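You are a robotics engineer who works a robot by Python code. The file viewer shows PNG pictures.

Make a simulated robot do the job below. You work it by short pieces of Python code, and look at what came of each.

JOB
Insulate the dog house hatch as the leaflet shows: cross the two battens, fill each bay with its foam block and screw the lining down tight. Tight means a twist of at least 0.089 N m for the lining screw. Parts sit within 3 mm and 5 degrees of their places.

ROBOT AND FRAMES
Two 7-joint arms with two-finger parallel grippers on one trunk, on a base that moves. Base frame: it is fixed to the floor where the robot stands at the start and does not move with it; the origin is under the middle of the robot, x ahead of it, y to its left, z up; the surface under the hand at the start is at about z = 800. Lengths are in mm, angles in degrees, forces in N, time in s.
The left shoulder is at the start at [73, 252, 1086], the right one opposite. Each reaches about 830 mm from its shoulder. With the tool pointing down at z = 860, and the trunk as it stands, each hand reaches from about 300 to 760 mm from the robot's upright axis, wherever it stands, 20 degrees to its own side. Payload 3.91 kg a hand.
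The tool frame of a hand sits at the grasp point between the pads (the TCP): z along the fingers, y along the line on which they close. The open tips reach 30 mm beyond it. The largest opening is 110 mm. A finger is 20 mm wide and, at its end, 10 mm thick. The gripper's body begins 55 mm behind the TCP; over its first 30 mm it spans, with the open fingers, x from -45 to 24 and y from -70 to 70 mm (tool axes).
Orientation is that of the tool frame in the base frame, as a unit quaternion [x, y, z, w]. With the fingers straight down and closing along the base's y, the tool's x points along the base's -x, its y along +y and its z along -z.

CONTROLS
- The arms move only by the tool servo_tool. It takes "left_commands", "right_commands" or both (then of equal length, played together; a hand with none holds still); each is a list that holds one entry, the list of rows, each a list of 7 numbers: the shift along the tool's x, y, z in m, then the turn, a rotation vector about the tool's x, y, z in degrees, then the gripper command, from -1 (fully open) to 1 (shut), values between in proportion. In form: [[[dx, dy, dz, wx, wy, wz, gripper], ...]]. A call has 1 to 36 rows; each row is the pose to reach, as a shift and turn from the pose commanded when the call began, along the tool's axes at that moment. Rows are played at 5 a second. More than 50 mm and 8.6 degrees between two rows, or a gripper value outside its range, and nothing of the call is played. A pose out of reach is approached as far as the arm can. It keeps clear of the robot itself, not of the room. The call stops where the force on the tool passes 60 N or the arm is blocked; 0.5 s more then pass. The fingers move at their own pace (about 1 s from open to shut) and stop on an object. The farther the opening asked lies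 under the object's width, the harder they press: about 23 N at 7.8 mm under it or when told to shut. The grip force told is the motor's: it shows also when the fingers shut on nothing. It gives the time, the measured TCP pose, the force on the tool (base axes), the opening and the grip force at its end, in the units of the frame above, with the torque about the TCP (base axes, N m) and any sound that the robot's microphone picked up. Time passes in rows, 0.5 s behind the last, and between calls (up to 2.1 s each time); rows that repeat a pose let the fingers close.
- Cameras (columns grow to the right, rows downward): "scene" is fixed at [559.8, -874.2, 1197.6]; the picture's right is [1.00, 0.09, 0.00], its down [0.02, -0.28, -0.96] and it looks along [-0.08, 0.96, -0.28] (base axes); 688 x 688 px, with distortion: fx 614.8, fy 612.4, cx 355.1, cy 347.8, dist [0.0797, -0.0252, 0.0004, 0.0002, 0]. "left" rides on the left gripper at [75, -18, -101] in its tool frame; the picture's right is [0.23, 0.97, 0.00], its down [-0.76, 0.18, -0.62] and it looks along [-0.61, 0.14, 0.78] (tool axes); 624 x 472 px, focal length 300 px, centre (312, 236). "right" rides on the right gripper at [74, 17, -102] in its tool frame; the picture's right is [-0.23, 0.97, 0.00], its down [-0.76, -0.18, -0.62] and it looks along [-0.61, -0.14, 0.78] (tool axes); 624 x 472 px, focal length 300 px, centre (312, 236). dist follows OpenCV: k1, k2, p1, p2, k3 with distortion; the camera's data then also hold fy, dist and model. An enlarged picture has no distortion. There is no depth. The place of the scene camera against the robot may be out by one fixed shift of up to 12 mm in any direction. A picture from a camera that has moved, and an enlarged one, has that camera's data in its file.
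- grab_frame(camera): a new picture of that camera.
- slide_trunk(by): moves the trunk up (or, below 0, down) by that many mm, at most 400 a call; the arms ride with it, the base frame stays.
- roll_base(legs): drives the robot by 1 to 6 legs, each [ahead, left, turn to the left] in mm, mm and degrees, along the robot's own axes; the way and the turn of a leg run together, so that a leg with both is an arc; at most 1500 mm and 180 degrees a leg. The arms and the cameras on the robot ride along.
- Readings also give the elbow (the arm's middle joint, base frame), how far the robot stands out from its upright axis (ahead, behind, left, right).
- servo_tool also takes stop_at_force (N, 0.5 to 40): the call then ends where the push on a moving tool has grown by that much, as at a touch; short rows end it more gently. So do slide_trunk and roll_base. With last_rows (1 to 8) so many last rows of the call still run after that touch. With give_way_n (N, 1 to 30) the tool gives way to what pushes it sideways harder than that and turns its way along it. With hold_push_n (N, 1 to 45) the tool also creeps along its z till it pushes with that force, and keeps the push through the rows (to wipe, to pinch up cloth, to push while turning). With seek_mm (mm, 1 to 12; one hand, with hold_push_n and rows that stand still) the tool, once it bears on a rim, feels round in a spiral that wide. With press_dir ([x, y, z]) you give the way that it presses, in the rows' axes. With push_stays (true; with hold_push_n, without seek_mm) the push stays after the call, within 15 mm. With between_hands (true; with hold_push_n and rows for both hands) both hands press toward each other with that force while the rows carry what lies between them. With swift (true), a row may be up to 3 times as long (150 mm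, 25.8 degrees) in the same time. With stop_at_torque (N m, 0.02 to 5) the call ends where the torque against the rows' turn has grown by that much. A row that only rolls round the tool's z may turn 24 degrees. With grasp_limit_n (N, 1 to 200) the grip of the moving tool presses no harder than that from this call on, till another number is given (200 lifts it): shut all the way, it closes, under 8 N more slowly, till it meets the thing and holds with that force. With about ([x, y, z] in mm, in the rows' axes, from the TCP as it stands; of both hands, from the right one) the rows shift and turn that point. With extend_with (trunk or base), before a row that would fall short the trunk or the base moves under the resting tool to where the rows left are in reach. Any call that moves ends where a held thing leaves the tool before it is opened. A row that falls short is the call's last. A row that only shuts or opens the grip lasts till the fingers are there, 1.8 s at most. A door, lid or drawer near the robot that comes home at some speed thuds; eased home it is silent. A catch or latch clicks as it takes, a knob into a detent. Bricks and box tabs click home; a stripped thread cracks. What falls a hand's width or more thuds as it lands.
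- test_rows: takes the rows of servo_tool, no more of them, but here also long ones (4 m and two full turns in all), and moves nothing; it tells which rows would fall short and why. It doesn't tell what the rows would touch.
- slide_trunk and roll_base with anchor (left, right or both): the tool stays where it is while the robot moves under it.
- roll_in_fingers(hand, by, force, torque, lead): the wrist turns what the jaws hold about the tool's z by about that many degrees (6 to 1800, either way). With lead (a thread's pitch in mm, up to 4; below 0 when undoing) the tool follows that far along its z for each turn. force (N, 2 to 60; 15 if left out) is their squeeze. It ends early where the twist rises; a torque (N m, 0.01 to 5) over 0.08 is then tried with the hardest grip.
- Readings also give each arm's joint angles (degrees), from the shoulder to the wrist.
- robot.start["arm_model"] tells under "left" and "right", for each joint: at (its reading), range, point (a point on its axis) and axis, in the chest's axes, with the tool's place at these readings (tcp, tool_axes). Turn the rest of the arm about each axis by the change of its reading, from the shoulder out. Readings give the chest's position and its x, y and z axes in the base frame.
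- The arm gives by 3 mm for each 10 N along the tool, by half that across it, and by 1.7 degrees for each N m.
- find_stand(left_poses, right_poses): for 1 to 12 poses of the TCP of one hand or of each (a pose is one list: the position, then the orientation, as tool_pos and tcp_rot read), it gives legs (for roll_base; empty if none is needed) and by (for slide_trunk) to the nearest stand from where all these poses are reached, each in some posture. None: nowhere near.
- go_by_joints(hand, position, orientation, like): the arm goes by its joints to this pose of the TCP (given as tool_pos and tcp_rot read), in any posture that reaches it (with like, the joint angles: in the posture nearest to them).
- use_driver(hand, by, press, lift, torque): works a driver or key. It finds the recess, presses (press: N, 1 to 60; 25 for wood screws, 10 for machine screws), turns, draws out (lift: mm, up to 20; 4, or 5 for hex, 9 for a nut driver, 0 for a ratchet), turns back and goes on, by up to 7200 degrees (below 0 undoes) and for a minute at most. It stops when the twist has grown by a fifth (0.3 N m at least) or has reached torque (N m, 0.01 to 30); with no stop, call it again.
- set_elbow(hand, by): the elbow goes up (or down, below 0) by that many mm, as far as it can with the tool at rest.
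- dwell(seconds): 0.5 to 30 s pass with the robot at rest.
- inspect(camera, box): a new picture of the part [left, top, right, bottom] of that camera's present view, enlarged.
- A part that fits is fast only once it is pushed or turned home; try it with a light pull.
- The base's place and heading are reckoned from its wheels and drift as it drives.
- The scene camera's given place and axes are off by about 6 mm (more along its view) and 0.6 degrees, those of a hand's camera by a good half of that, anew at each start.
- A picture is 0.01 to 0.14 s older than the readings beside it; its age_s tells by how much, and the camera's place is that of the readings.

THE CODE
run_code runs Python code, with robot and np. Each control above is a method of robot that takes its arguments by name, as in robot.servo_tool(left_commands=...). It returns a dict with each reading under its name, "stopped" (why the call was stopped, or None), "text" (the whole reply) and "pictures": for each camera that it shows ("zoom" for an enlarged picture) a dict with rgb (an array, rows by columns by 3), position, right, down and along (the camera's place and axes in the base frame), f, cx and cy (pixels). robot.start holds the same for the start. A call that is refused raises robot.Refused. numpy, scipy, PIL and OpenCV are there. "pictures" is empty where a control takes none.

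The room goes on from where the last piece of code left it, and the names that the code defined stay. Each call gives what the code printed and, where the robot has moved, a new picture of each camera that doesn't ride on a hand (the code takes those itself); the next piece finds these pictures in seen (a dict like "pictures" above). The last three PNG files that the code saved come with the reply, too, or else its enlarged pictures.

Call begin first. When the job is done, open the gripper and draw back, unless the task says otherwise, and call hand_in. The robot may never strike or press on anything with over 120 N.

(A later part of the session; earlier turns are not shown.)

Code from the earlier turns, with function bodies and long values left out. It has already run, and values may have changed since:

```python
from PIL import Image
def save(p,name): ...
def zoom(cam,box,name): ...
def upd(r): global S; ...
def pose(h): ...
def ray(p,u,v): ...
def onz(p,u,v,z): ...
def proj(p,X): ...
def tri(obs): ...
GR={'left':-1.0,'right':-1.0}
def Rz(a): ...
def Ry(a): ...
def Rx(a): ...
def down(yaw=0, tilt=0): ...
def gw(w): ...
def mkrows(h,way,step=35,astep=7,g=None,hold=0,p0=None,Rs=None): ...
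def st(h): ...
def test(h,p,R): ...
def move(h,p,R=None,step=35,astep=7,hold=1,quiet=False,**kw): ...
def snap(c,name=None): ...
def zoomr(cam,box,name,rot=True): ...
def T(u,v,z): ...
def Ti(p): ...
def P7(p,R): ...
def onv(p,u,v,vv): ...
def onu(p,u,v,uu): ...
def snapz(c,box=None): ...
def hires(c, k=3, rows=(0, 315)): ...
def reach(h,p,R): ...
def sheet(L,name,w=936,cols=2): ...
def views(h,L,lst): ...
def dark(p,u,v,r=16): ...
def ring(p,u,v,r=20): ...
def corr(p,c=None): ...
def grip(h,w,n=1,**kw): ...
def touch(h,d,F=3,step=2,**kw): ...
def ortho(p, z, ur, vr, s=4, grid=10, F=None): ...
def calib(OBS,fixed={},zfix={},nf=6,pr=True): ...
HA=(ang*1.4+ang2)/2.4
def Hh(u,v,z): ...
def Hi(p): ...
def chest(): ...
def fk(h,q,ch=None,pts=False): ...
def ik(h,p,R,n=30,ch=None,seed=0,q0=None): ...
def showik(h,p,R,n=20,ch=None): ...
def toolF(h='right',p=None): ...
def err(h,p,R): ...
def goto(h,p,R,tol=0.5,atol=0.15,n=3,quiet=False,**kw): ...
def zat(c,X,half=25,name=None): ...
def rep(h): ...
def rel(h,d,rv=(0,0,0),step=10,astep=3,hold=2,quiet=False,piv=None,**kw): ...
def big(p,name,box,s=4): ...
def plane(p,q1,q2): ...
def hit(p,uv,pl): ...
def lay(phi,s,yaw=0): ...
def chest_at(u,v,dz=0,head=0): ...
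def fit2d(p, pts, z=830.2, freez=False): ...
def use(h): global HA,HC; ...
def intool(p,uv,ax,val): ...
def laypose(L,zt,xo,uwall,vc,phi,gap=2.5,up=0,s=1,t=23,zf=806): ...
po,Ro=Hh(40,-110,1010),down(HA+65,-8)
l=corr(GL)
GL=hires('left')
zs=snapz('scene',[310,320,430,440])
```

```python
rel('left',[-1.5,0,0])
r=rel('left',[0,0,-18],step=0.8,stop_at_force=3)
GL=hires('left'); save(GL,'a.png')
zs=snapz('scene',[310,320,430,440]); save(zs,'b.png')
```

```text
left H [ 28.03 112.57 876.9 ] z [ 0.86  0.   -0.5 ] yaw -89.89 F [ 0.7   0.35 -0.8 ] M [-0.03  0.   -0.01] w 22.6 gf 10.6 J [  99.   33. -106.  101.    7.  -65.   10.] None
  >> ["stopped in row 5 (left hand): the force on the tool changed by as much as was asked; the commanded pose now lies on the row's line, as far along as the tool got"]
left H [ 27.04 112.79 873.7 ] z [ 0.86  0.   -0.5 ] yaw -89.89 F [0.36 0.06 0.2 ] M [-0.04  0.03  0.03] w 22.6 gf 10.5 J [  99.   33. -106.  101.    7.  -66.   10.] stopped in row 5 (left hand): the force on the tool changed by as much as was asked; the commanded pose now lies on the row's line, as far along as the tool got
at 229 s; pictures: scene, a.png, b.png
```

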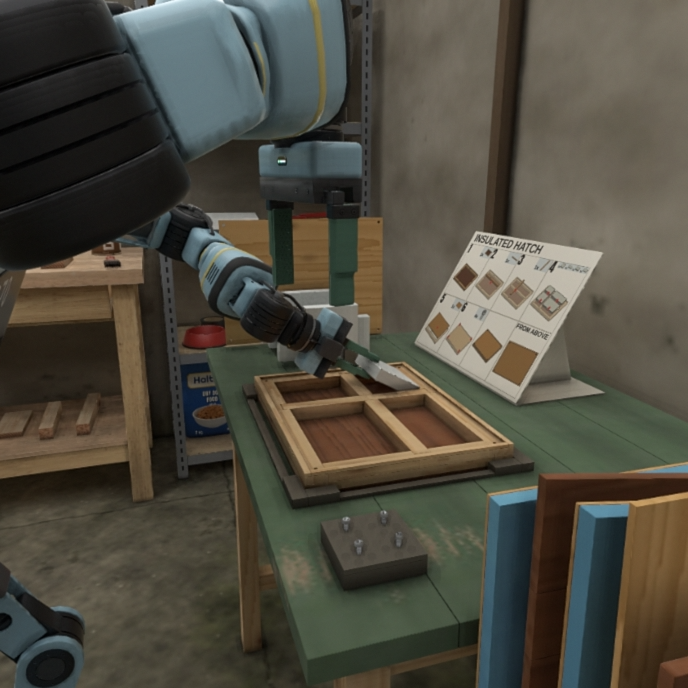

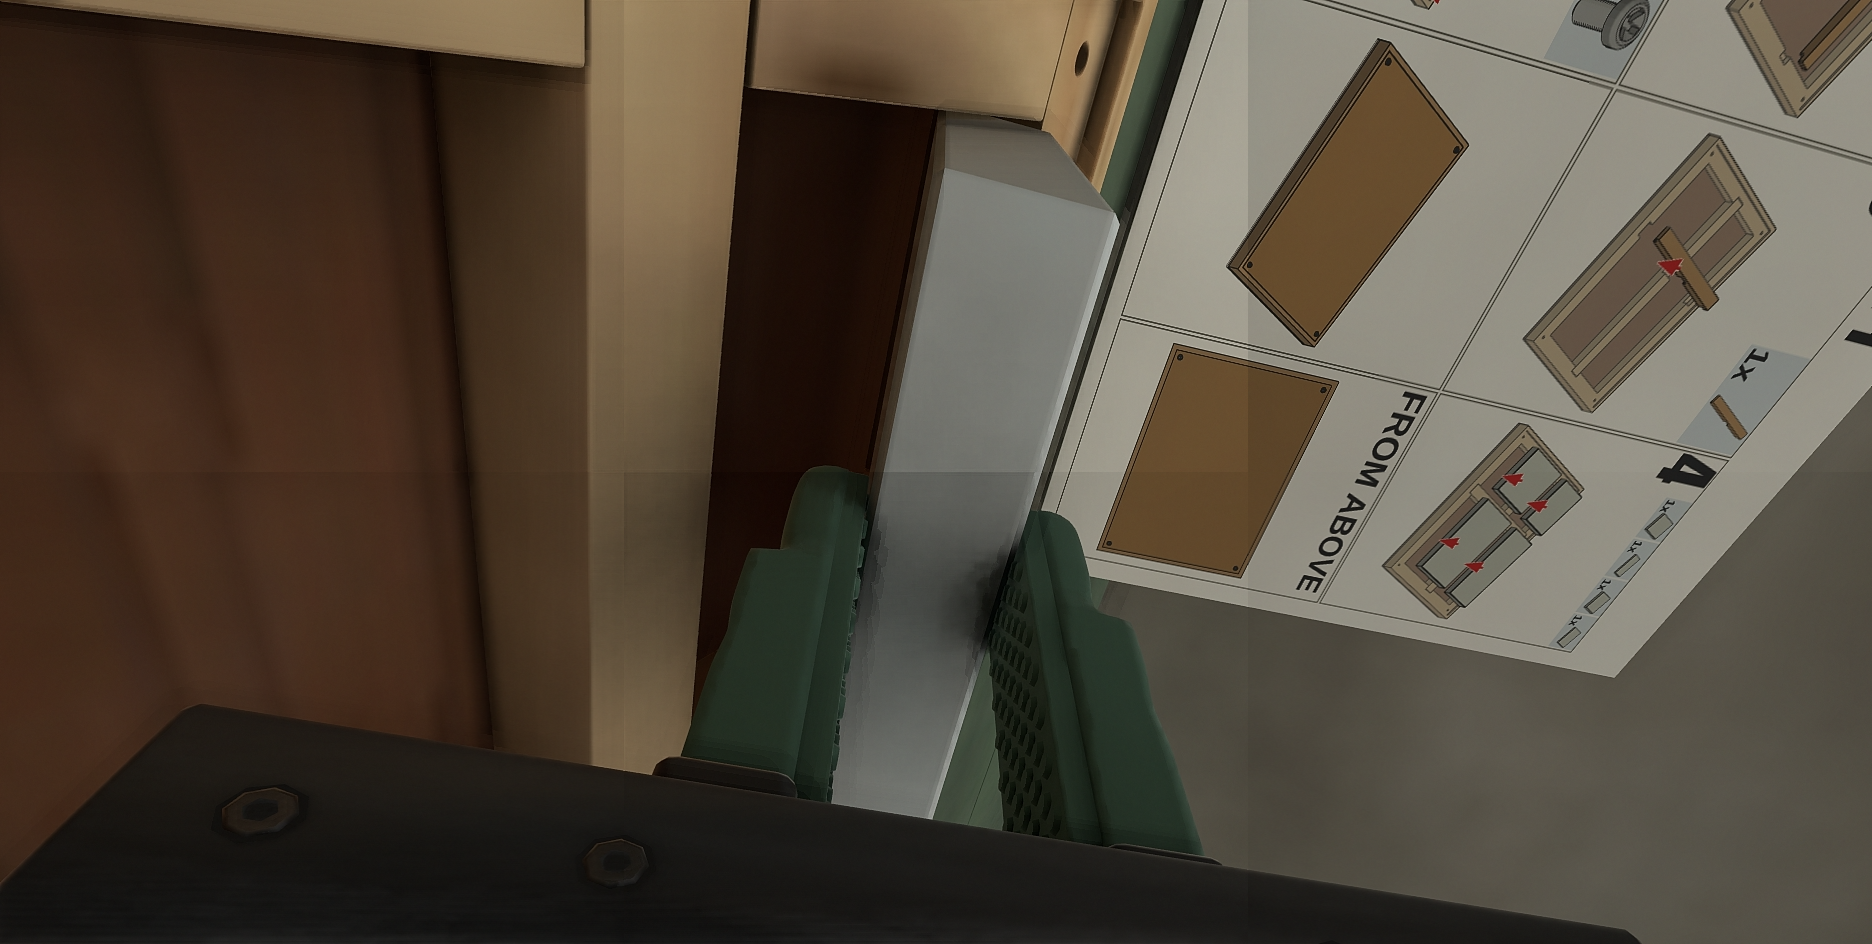

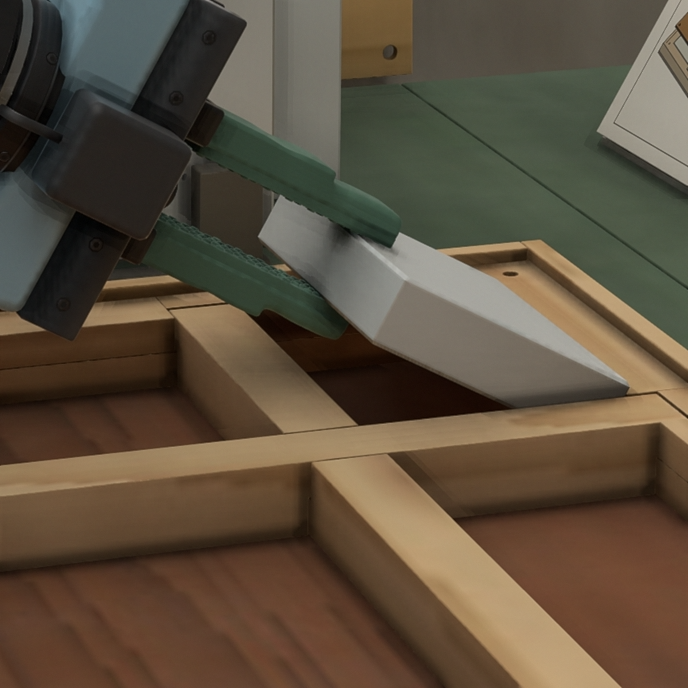

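```python
rel('left',[-2.5,0,0])
r=rel('left',[0,0,-16],step=0.8,stop_at_force=3)
GL=hires('left'); save(GL,'a.png')
zs=snapz('scene',[310,320,430,440]); save(zs,'b.png')
```

```text
left H [ 24.36 113.65 873.  ] z [ 0.86  0.   -0.5 ] yaw -89.89 F [ 0.11  0.5  -0.6 ] M [0.02 0.02 0.02] w 22.6 gf 10.6 J [  98.   33. -106.  101.    7.  -66.   10.] None
  >> ["stopped in row 14 (left hand): the force on the tool changed by as much as was asked; the commanded pose now lies on the row's line, as far along as the tool got"]
left H [ 25.99 113.14 865.7 ] z [ 0.86  0.   -0.51] yaw -89.93 F [0.3  0.19 0.4 ] M [-0.03 -0.03  0.01] w 22.6 gf 10.8 J [  98.   33. -106.  100.    6.  -66.   11.] stopped in row 14 (left hand): the force on the tool changed by as much as was asked; the commanded pose now lies on the row's line, as far along as the tool got
at 233 s; pictures: scene, a.png, b.png
```

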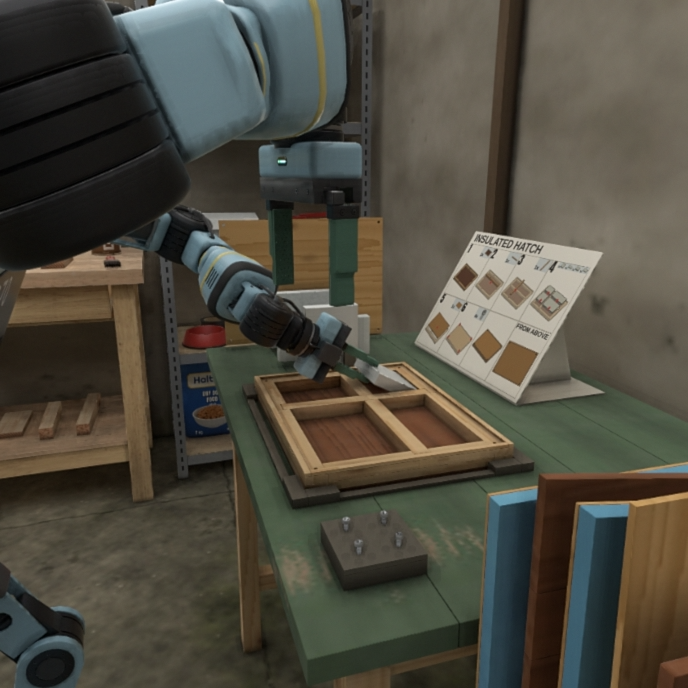

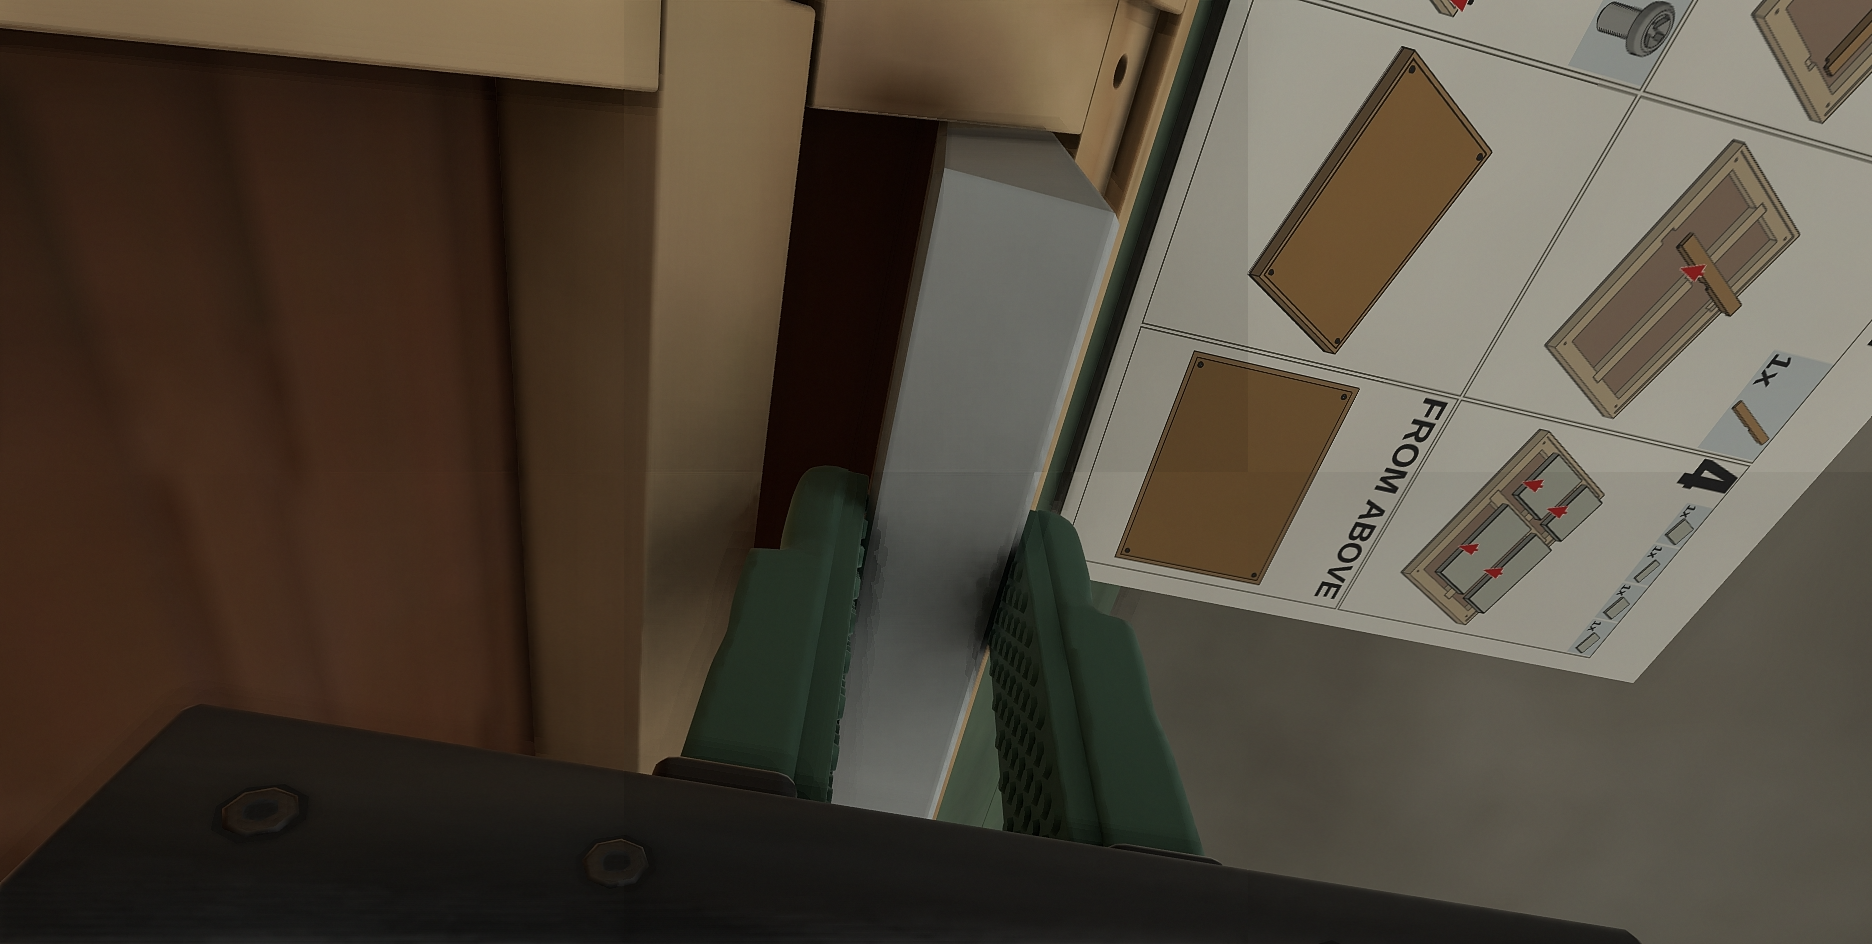

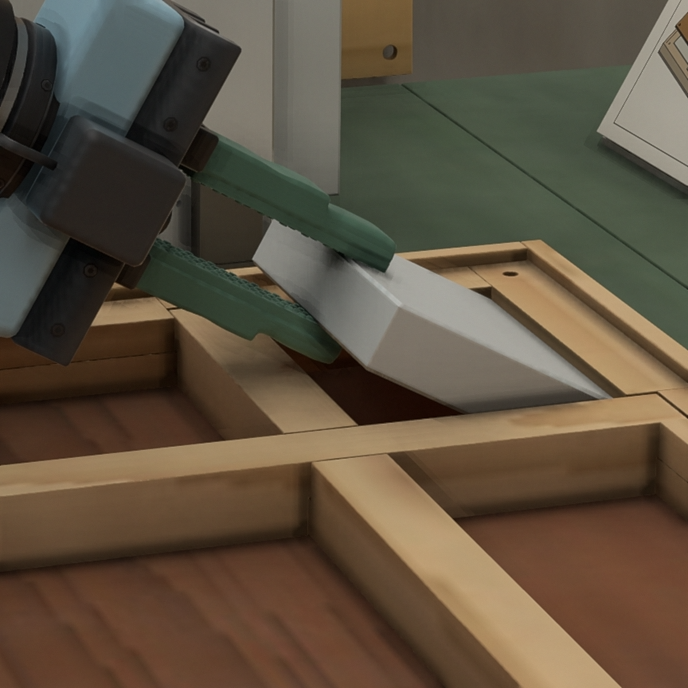

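```python
r=rel('left',[4,0,0.5],step=0.5,stop_at_force=2.5)
grip('left',32,3)
zs=snapz('scene',[310,320,430,440]); save(zs,'a.png')
c,sn=np.cos(np.radians(30)),np.sin(np.radians(30))
rel('left',[-32*c,0,32*sn-2],step=4,stop_at_force=5)
zs=snapz('scene',[310,320,430,440]); save(zs,'b.png')
GL=hires('left'); save(GL,'c.png')
```

```text
>> ["stopped in row 3 (left hand): the force on the tool changed by as much as was asked; the commanded pose now lies on the row's line, as far along as the tool got"]
left H [ 26.01 113.68 866.2 ] z [ 0.86  0.   -0.51] yaw -89.93 F [-0.39 -1.14 -0.2 ] M [ 0.01 -0.01 -0.05] w 22.6 gf 10.9 J [  98.   33. -106.  100.    6.  -66.   10.] stopped in row 3 (left hand): the force on the tool changed by as much as was asked; the commanded pose now lies on the row's line, as far along as the tool got
left pos [488.9 178.1 864.3] z [ 0.79  0.35 -0.51] y [0.46 0.2  0.86] F [0.0, -0.4, 0.0] M [0.02, 0.0, -0.03] w 32.3 gf 0.0 J [97.4, 32.9, -105.7, 100.3, 5.9, -65.4, 10.5] stop None
left H [ -3.37 112.01 879.4 ] z [ 0.86  0.   -0.51] yaw -89.93 F [-0.33  0.25  0.6 ] M [0.   0.   0.03] w 32.3 gf 0.1 J [  98.   36. -105.  108.    6.  -71.   10.] None
at 238 s; pictures: scene, a.png, b.png, c.png
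```

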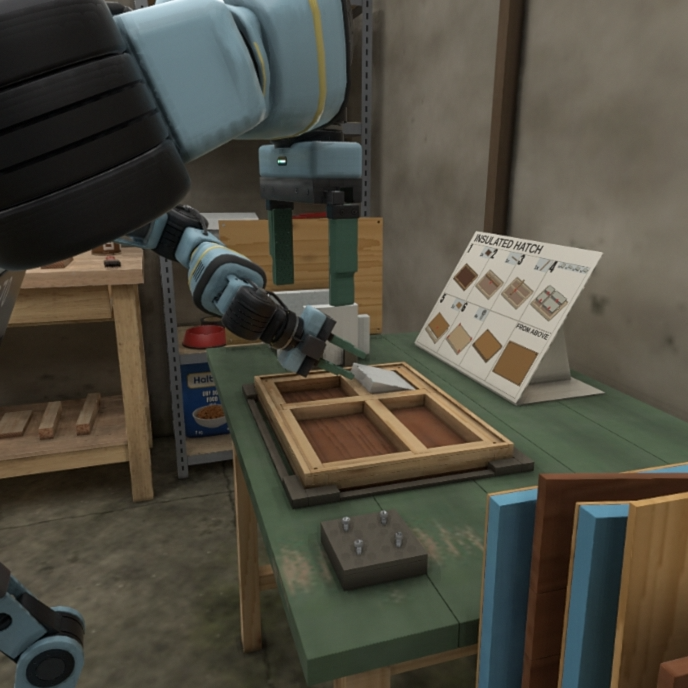

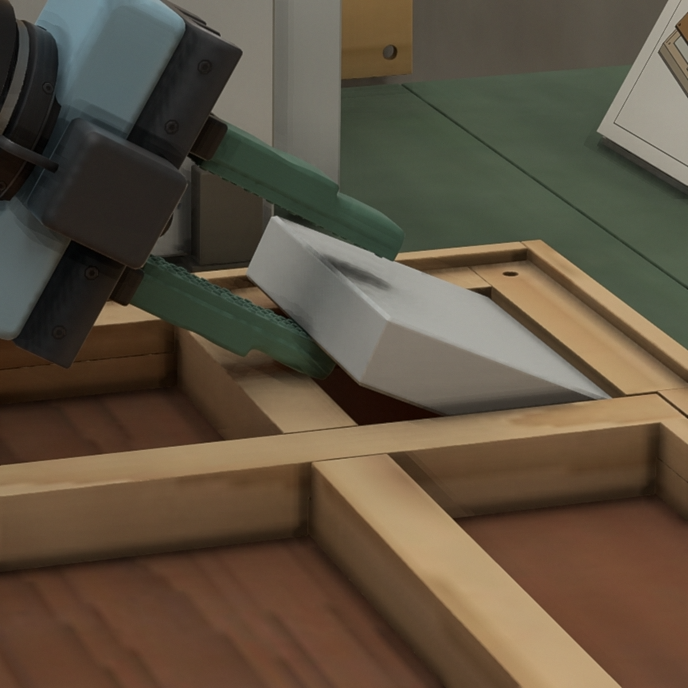

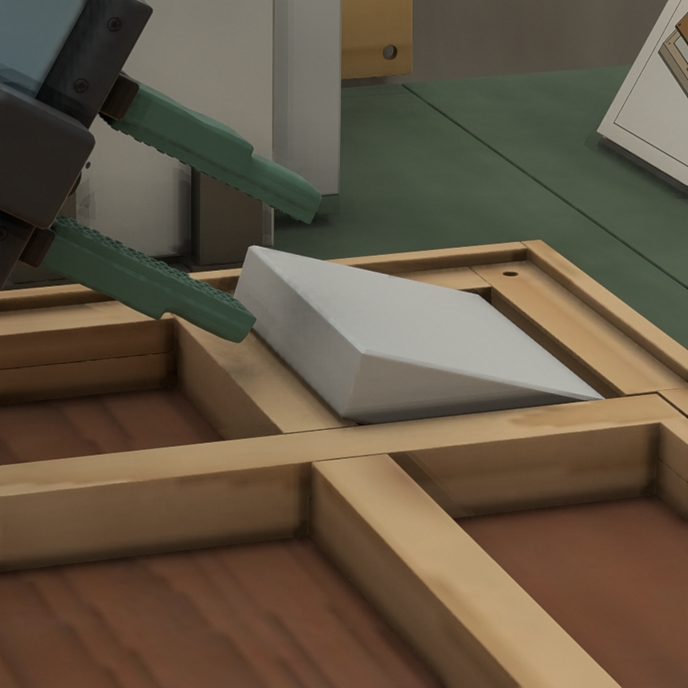

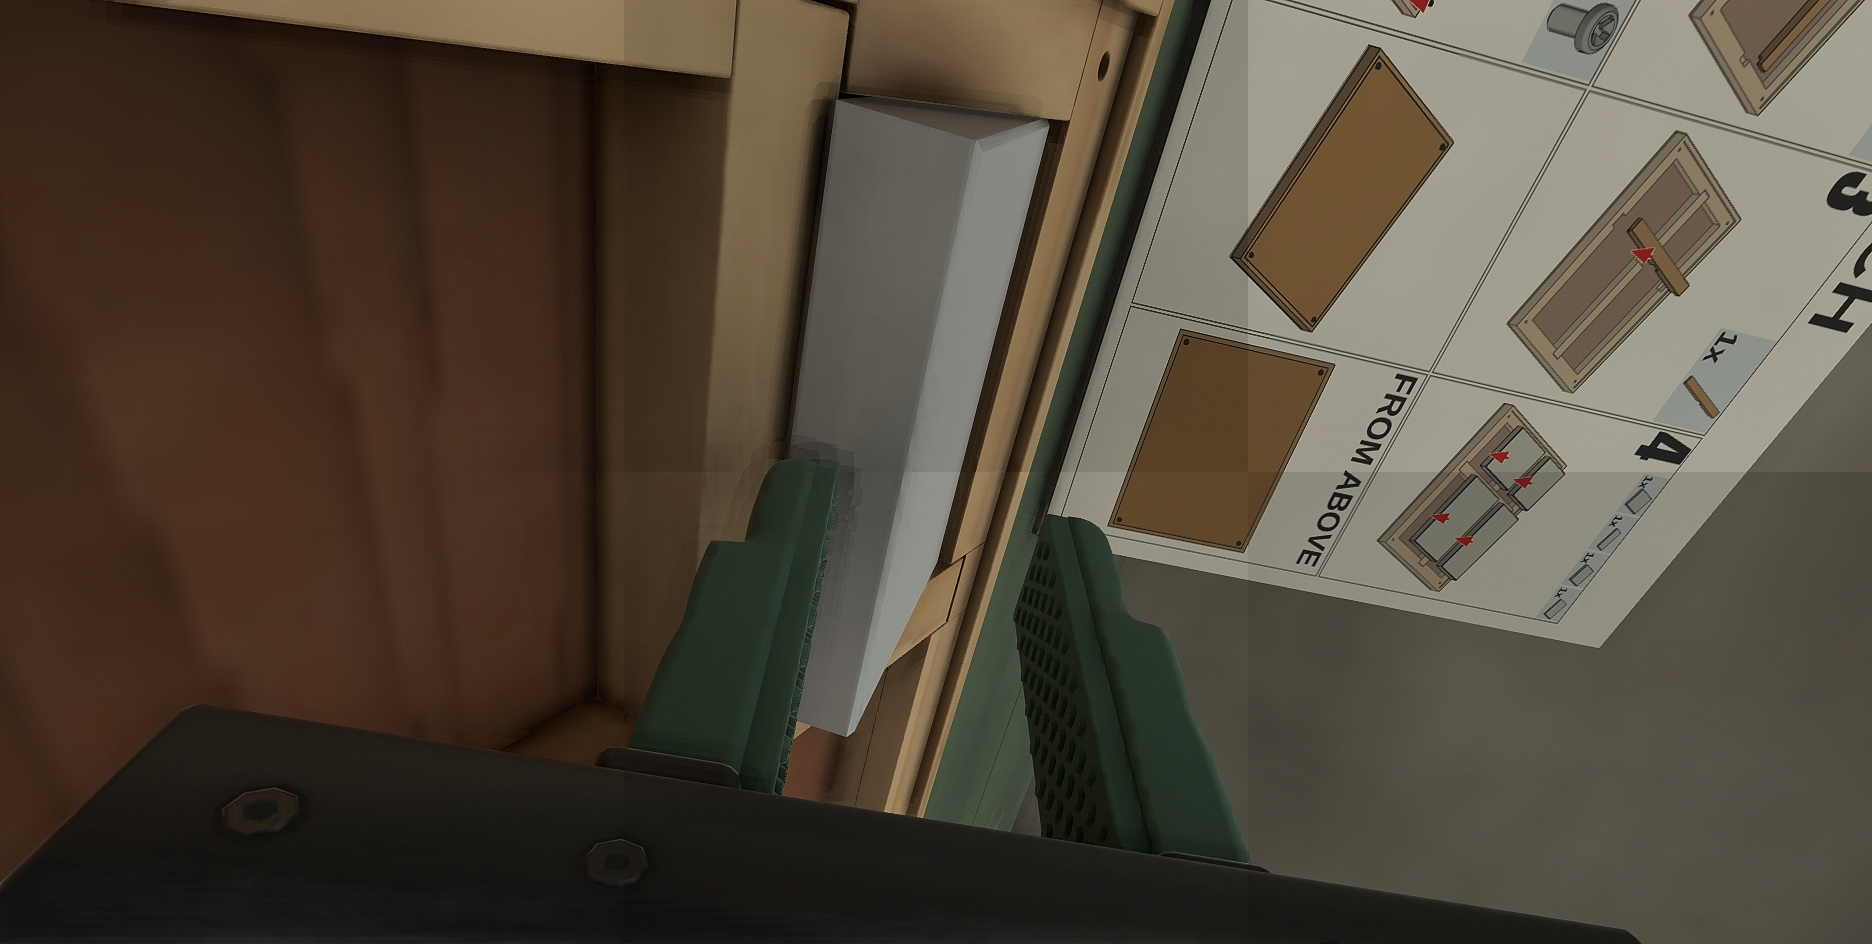

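```python
rel('left',[10,0,-6],step=4,stop_at_force=4)
rel('left',[17,0,0],step=0.8,stop_at_force=2.5)
zs=snapz('scene',[310,320,430,440]); save(zs,'a.png')
rel('left',[-6,0,2],step=3)
zs=snapz('scene',[310,320,430,440]); save(zs,'b.png')
```

```text
left H [  8.29 113.42 874.8 ] z [ 0.86  0.   -0.51] yaw -89.93 F [ 0.43  0.47 -0.3 ] M [-0.03 -0.01  0.01] w 32.3 gf 0.1 J [  97.   35. -105.  105.    6.  -69.   10.] None
  >> ["stopped in row 17 (left hand): the force on the tool changed by as much as was asked; the commanded pose now lies on the row's line, as far along as the tool got"]
left H [ 17.28 112.73 873.  ] z [ 0.86  0.   -0.51] yaw -89.93 F [-0.87  0.5  -0.9 ] M [-0.03  0.    0.  ] w 32.3 gf 0.1 J [  97.   34. -104.  103.    6.  -67.   10.] stopped in row 17 (left hand): the force on the tool changed by as much as was asked; the commanded pose now lies on the row's line, as far along as the tool got
left H [ 11.85 113.05 875.4 ] z [ 0.86  0.   -0.51] yaw -89.93 F [-0.26  0.66  0.7 ] M [-0.02 -0.01  0.02] w 32.3 gf 0.1 J [  97.   34. -104.  104.    6.  -68.   10.] None
at 244 s; pictures: scene, a.png, b.png
```

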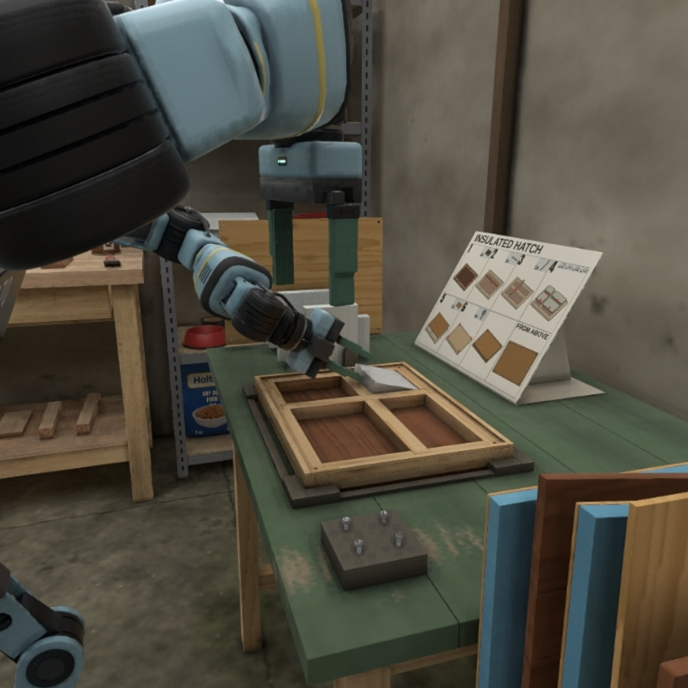

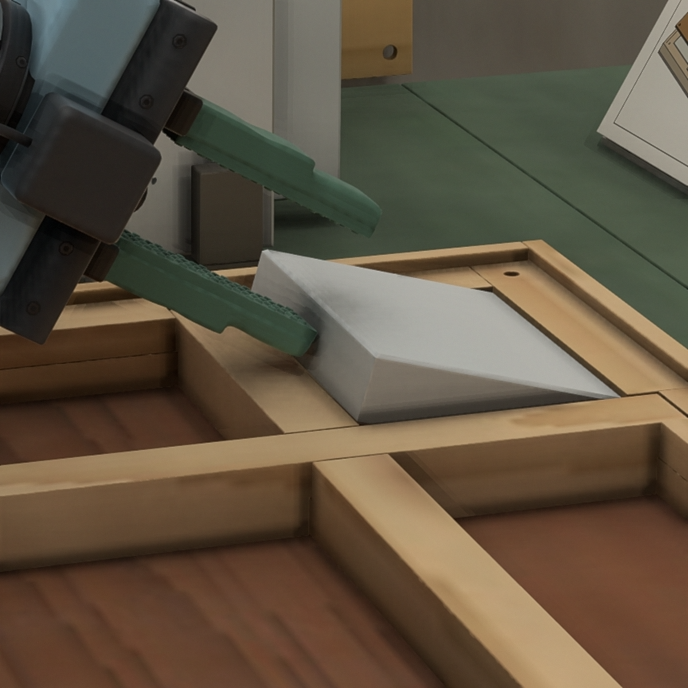

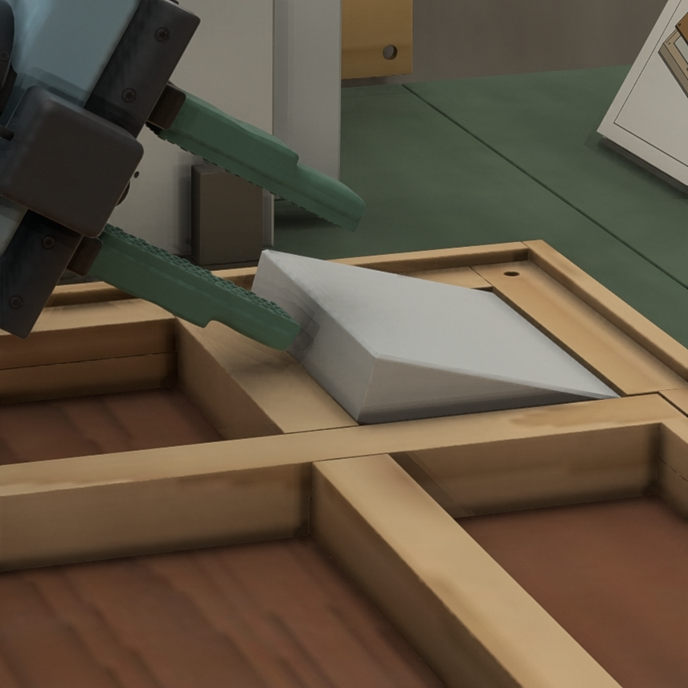

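```python
rel('left',[0,0,22],step=8,quiet=True)
rel('left',[22,0,0],step=8,stop_at_force=4)
rel('left',[0,0,-33],step=1.0,stop_at_force=6)
zs=snapz('scene',[310,320,430,440]); save(zs,'a.png')
```

```text
left H [ 34.95 113.12 898.  ] z [ 0.86  0.   -0.51] yaw -89.93 F [-1.25 -0.1  -0.4 ] M [0.01 0.02 0.02] w 32.3 gf 0.1 J [  99.   34. -102.  102.   10.  -66.    6.] None
  >> ["stopped in row 15 (left hand): the force on the tool changed by as much as was asked; the commanded pose now lies on the row's line, as far along as the tool got"]
left H [ 34.54 113.19 885.7 ] z [ 0.86  0.   -0.51] yaw -89.93 F [ 0.04 -0.89  1.4 ] M [-0.02 -0.02 -0.02] w 32.2 gf 0.1 J [  99.   34. -103.  101.    8.  -65.    8.] stopped in row 15 (left hand): the force on the tool changed by as much as was asked; the commanded pose now lies on the row's line, as far along as the tool got
at 250 s; pictures: scene, a.png
```

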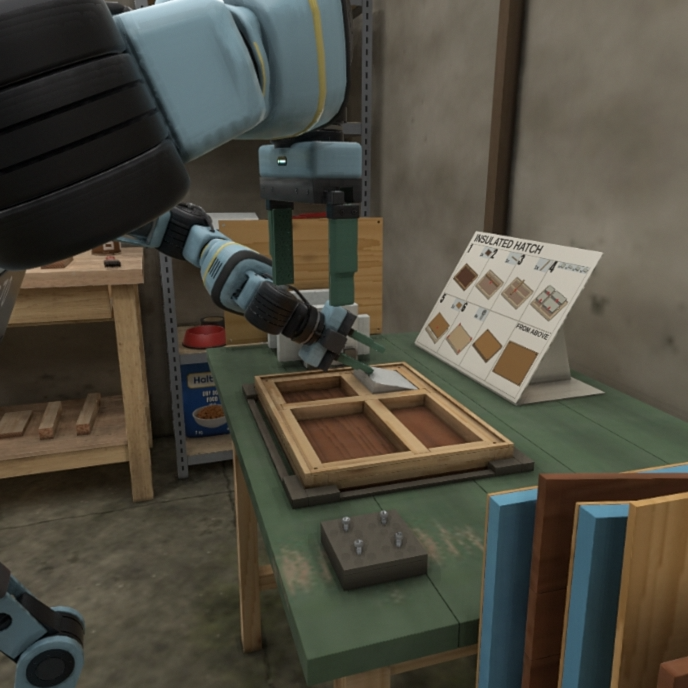

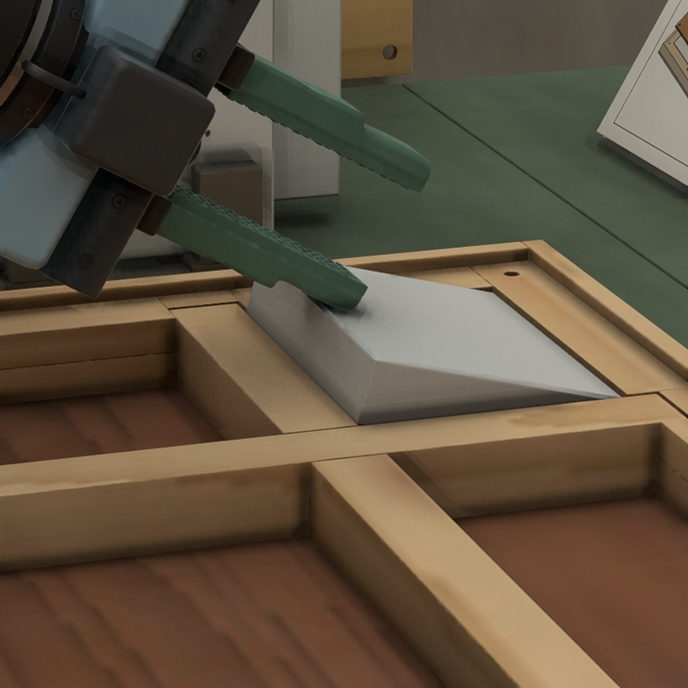

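```python
rel('left',[0,0,6],step=3,quiet=True)
rel('left',[-30,0,0],step=10)
z1=zat('left',Hh(32,168,832),39.4,'a.png'); z2=zat('left',Hh(120,168,830),39.4,'b.png')
use('right')
po,Ro=Hh(30,-70,990),down(HA+42,-5)
print(reach('right',po,Ro))
move('right',po,Ro,quiet=True,hold=2); rep('right')
G=hires('right'); save(G,'c.png')
use('left')
```

```text
left H [  2.92 113.39 889.7 ] z [ 0.86  0.   -0.51] yaw -89.93 F [0.23 0.77 0.6 ] M [-0.01 -0.02 -0.01] w 32.3 gf 0.0 J [  98.   36. -103.  108.    7.  -71.    8.] None
(True, 'every row is in reach')
right H [ 29.1  -68.49 990.1 ] z [ 0.06  0.06 -1.  ] yaw 41.85 F [ 0.07 -0.35 -0.8 ] M [-0.01  0.    0.01] w 109.9 gf 0.0 J [ 113.    9.  -87.   61.  -93.   88. -169.] None
at 255 s; pictures: scene, a.png, b.png, c.png
```

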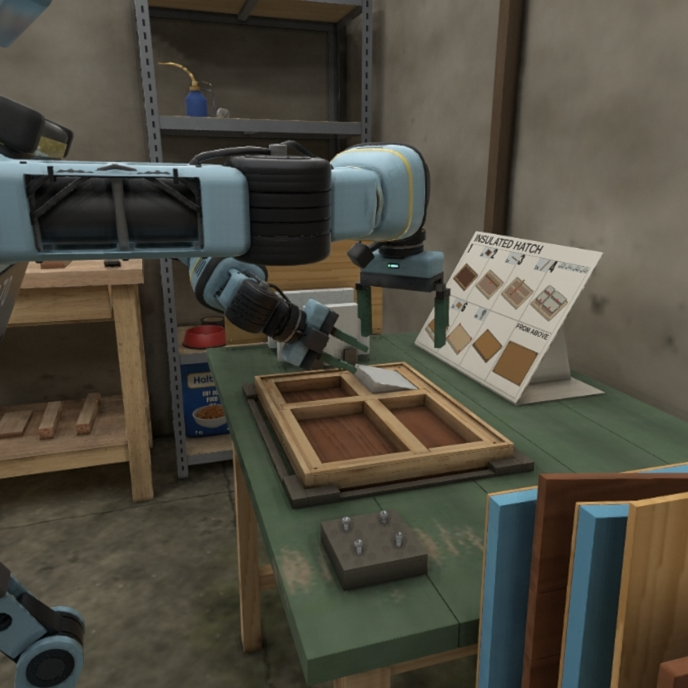

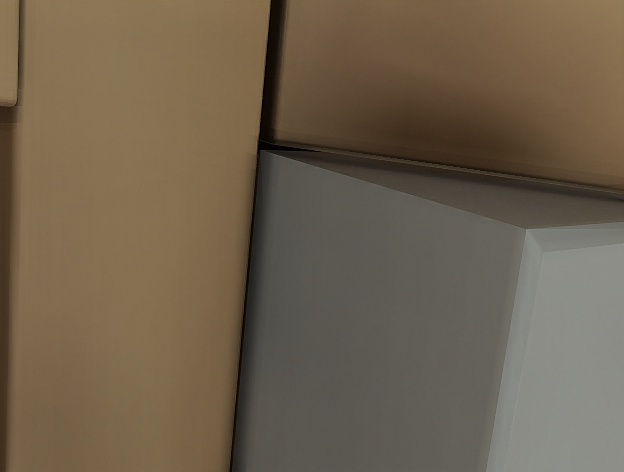

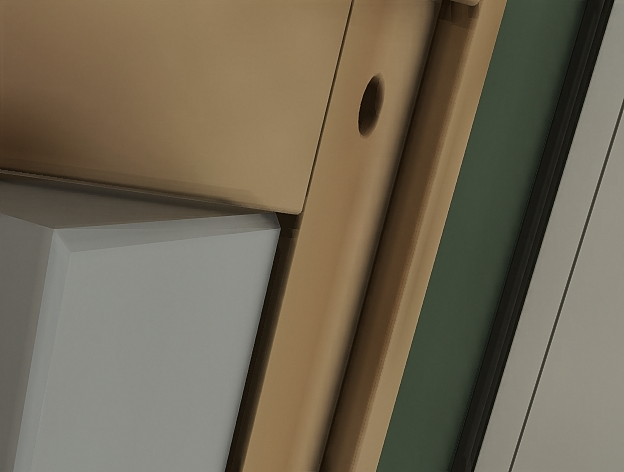

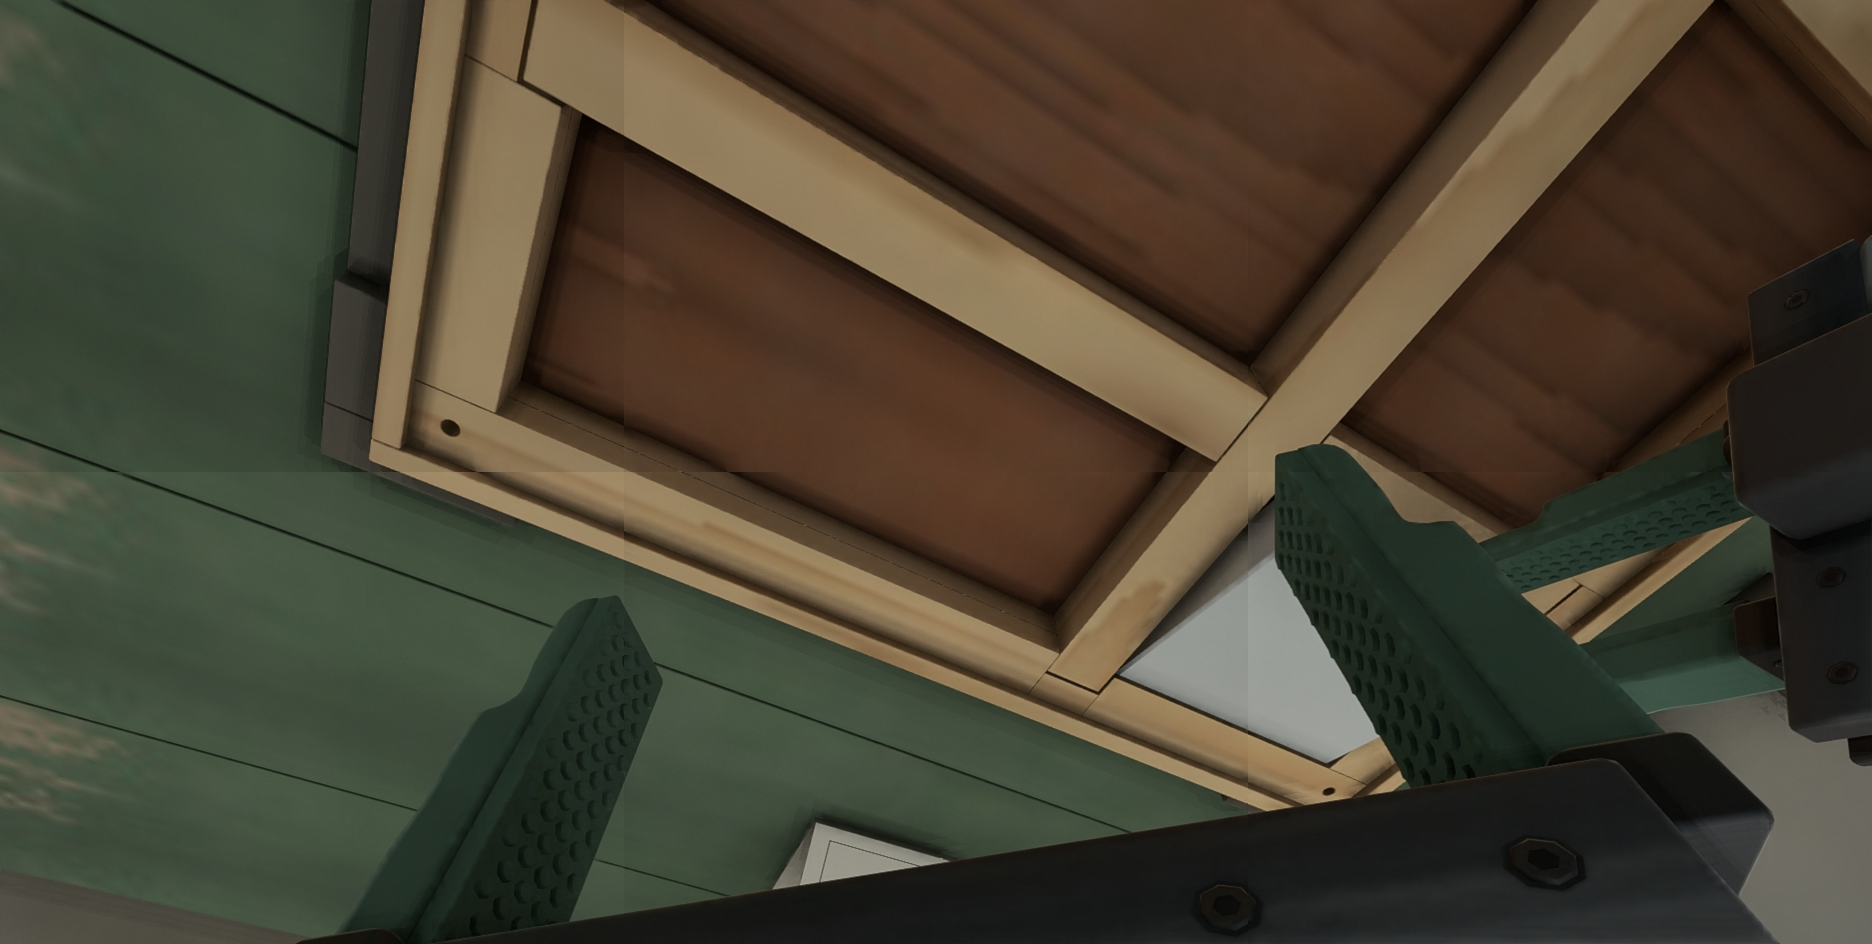

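```python
use('right'); move('right',Hh(-100,-300,1100),down(HA+20),quiet=True); use('left')
rel('left',[5,0,-13],step=5,quiet=True)
rel('left',[14,0,0],step=0.8,stop_at_force=2.5)
rel('left',[3.0,0,0],step=0.5,hold=3)
zs=snapz('scene',[310,320,430,440]); save(zs,'a.png')
rel('left',[0,0,-5],step=0.5,hold=3)
zs=snapz('scene',[310,320,430,440]); save(zs,'b.png')
```

```text
>> ["stopped in row 18 (left hand): the force on the tool changed by as much as was asked; the commanded pose now lies on the row's line, as far along as the tool got"]
left H [ 19.79 113.7  878.6 ] z [ 0.86  0.   -0.51] yaw -89.96 F [-1.   -0.54 -0.2 ] M [-0.03  0.03 -0.03] w 32.3 gf 0.1 J [  96.   34. -103.  103.    6.  -67.    8.] stopped in row 18 (left hand): the force on the tool changed by as much as was asked; the commanded pose now lies on the row's line, as far along as the tool got
left H [ 20.55 112.7  879.1 ] z [ 0.86  0.   -0.51] yaw -89.95 F [-5.36  1.71  0.1 ] M [0.03 0.11 0.  ] w 32.7 gf 0.6 J [  96.   34. -103.  102.    7.  -67.    8.] None
left H [ 19.95 112.09 874.8 ] z [ 0.86 -0.   -0.51] yaw -90.19 F [-8.91  0.87  2.  ] M [ 0.05  0.25 -0.03] w 32.8 gf 1.6 J [  96.   34. -103.  102.    7.  -66.    8.] None
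at 268 s; pictures: scene, a.png, b.png
```

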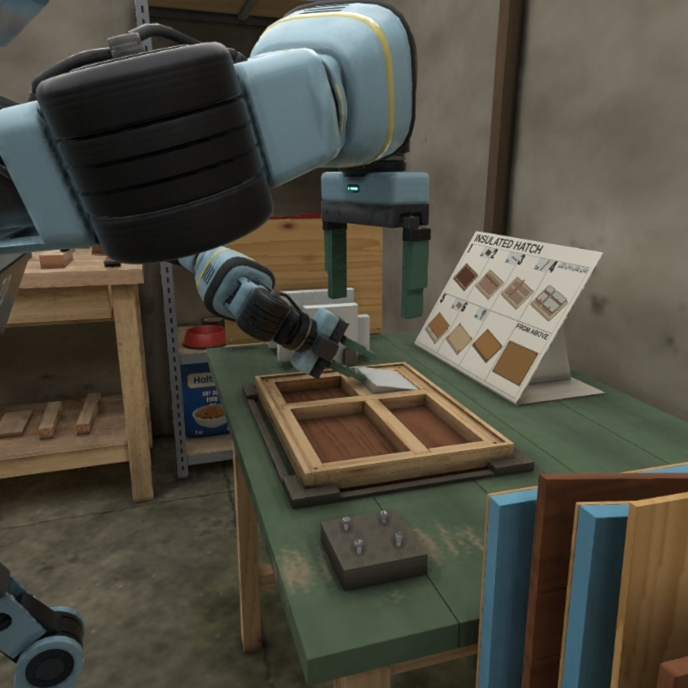

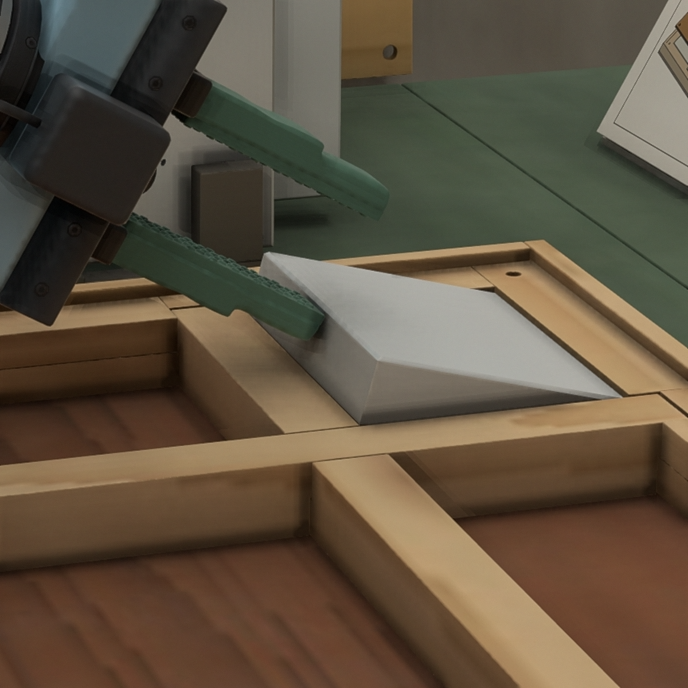

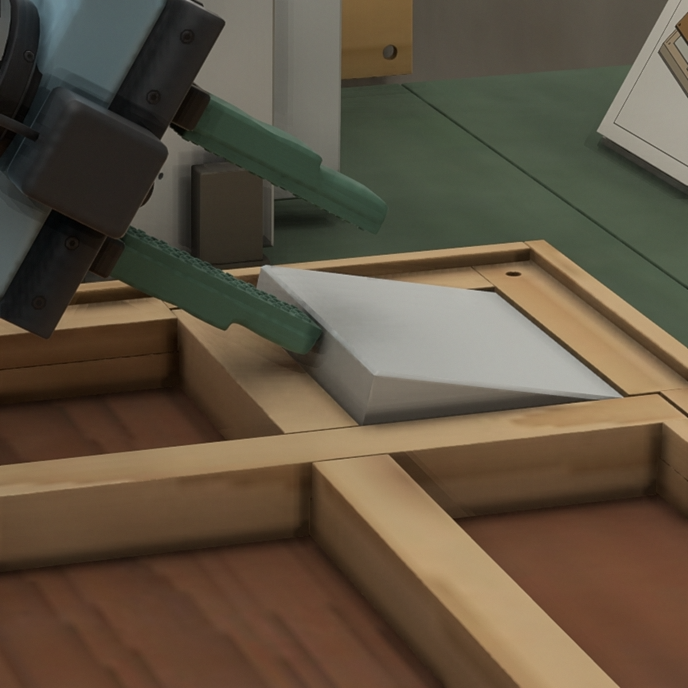

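```python
rel('left',[-8,0,0],step=2)
zs=snapz('scene',[310,320,430,440]); save(zs,'a.png')
rel('left',[0,0,20],step=8,quiet=True)
rel('left',[24,0,0],step=8,stop_at_force=4)
rel('left',[0,0,-35],step=1.0,stop_at_force=6)
zs=snapz('scene',[310,320,430,440]); save(zs,'b.png')
```

```text
left H [ 15.14 113.57 873.1 ] z [ 0.86  0.   -0.51] yaw -89.94 F [-0.25 -0.33  0.1 ] M [-0.   -0.05 -0.02] w 32.3 gf 0.1 J [  95.   34. -103.  103.    5.  -67.    8.] None
left H [ 38.98 113.09 893.3 ] z [ 0.86  0.   -0.51] yaw -89.94 F [ 0.   0.  -0.4] M [0.   0.   0.03] w 32.3 gf 0.1 J [  97.   34. -101.  100.    9.  -65.    5.] None
  >> ["stopped in row 32 (left hand): the force on the tool changed by as much as was asked; the commanded pose now lies on the row's line, as far along as the tool got"]
left H [ 39.12 113.9  867.6 ] z [ 0.87  0.   -0.5 ] yaw -89.88 F [0.33 0.51 1.3 ] M [0.01 0.01 0.01] w 32.5 gf 0.0 J [  95.   32. -102.   97.    6.  -64.    7.] stopped in row 32 (left hand): the force on the tool changed by as much as was asked; the commanded pose now lies on the row's line, as far along as the tool got
at 278 s; pictures: scene, a.png, b.png
```

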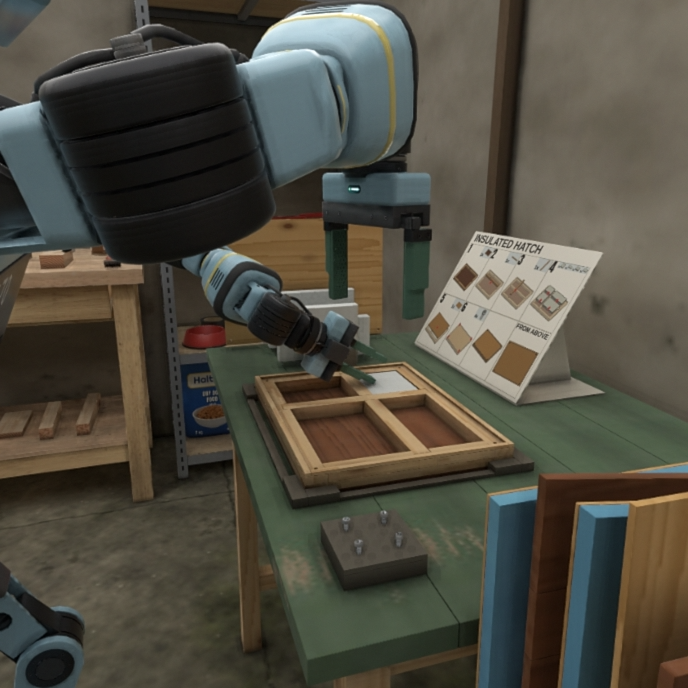

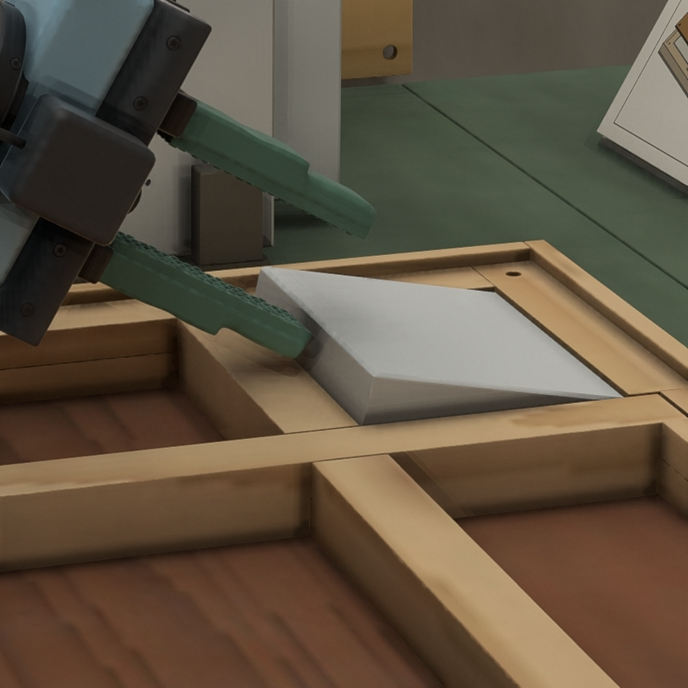

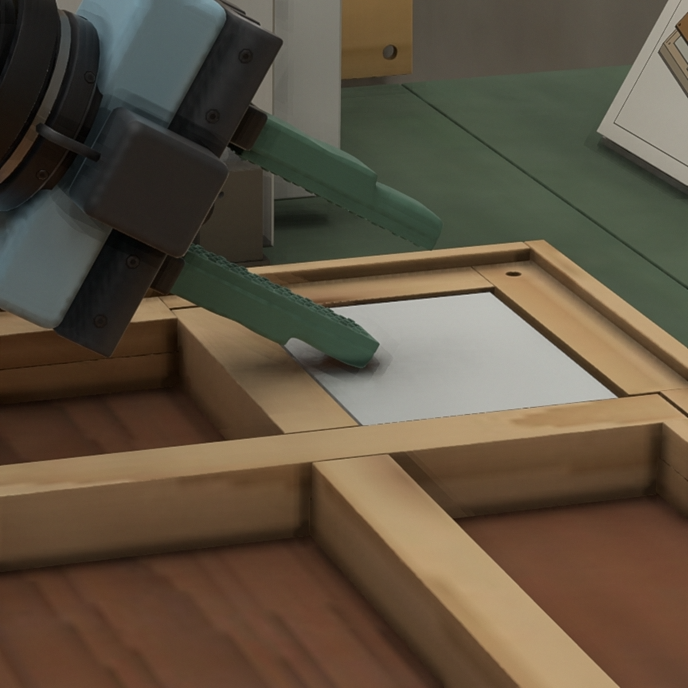

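```python
def back_to_rack(v,z=1030,u=22):
    rel('left',[-15,0,60],step=20,quiet=True)
    GR['left']=gw(36)
    move('left',Hh(0,120,1020),down(HA-90),quiet=True,astep=6)
    move('left',Hh(0,180,1050),down(HA-45),quiet=True)
    move('left',Hh(u,v,z+20),down(HA),quiet=True)
    move('left',Hh(u,v,z),down(HA),quiet=True,hold=2); rep('left')
back_to_rack(352,1040,-20)
GL=hires('left')
Image.fromarray(ortho(GL,905,(-100,140),(270,490),s=4.5,grid=5,F=Hh)).save('b.png')
```

```text
left H [ -20.17  351.33 1040.7 ] z [ 0.01  0.   -1.  ] yaw -0.19 F [0.29 1.4  0.6 ] M [-0.01  0.    0.  ] w 36.5 gf 0.0 J [119.  53. -89.  80.  92. -96.  27.] None
at 287 s; pictures: scene, b.png
```

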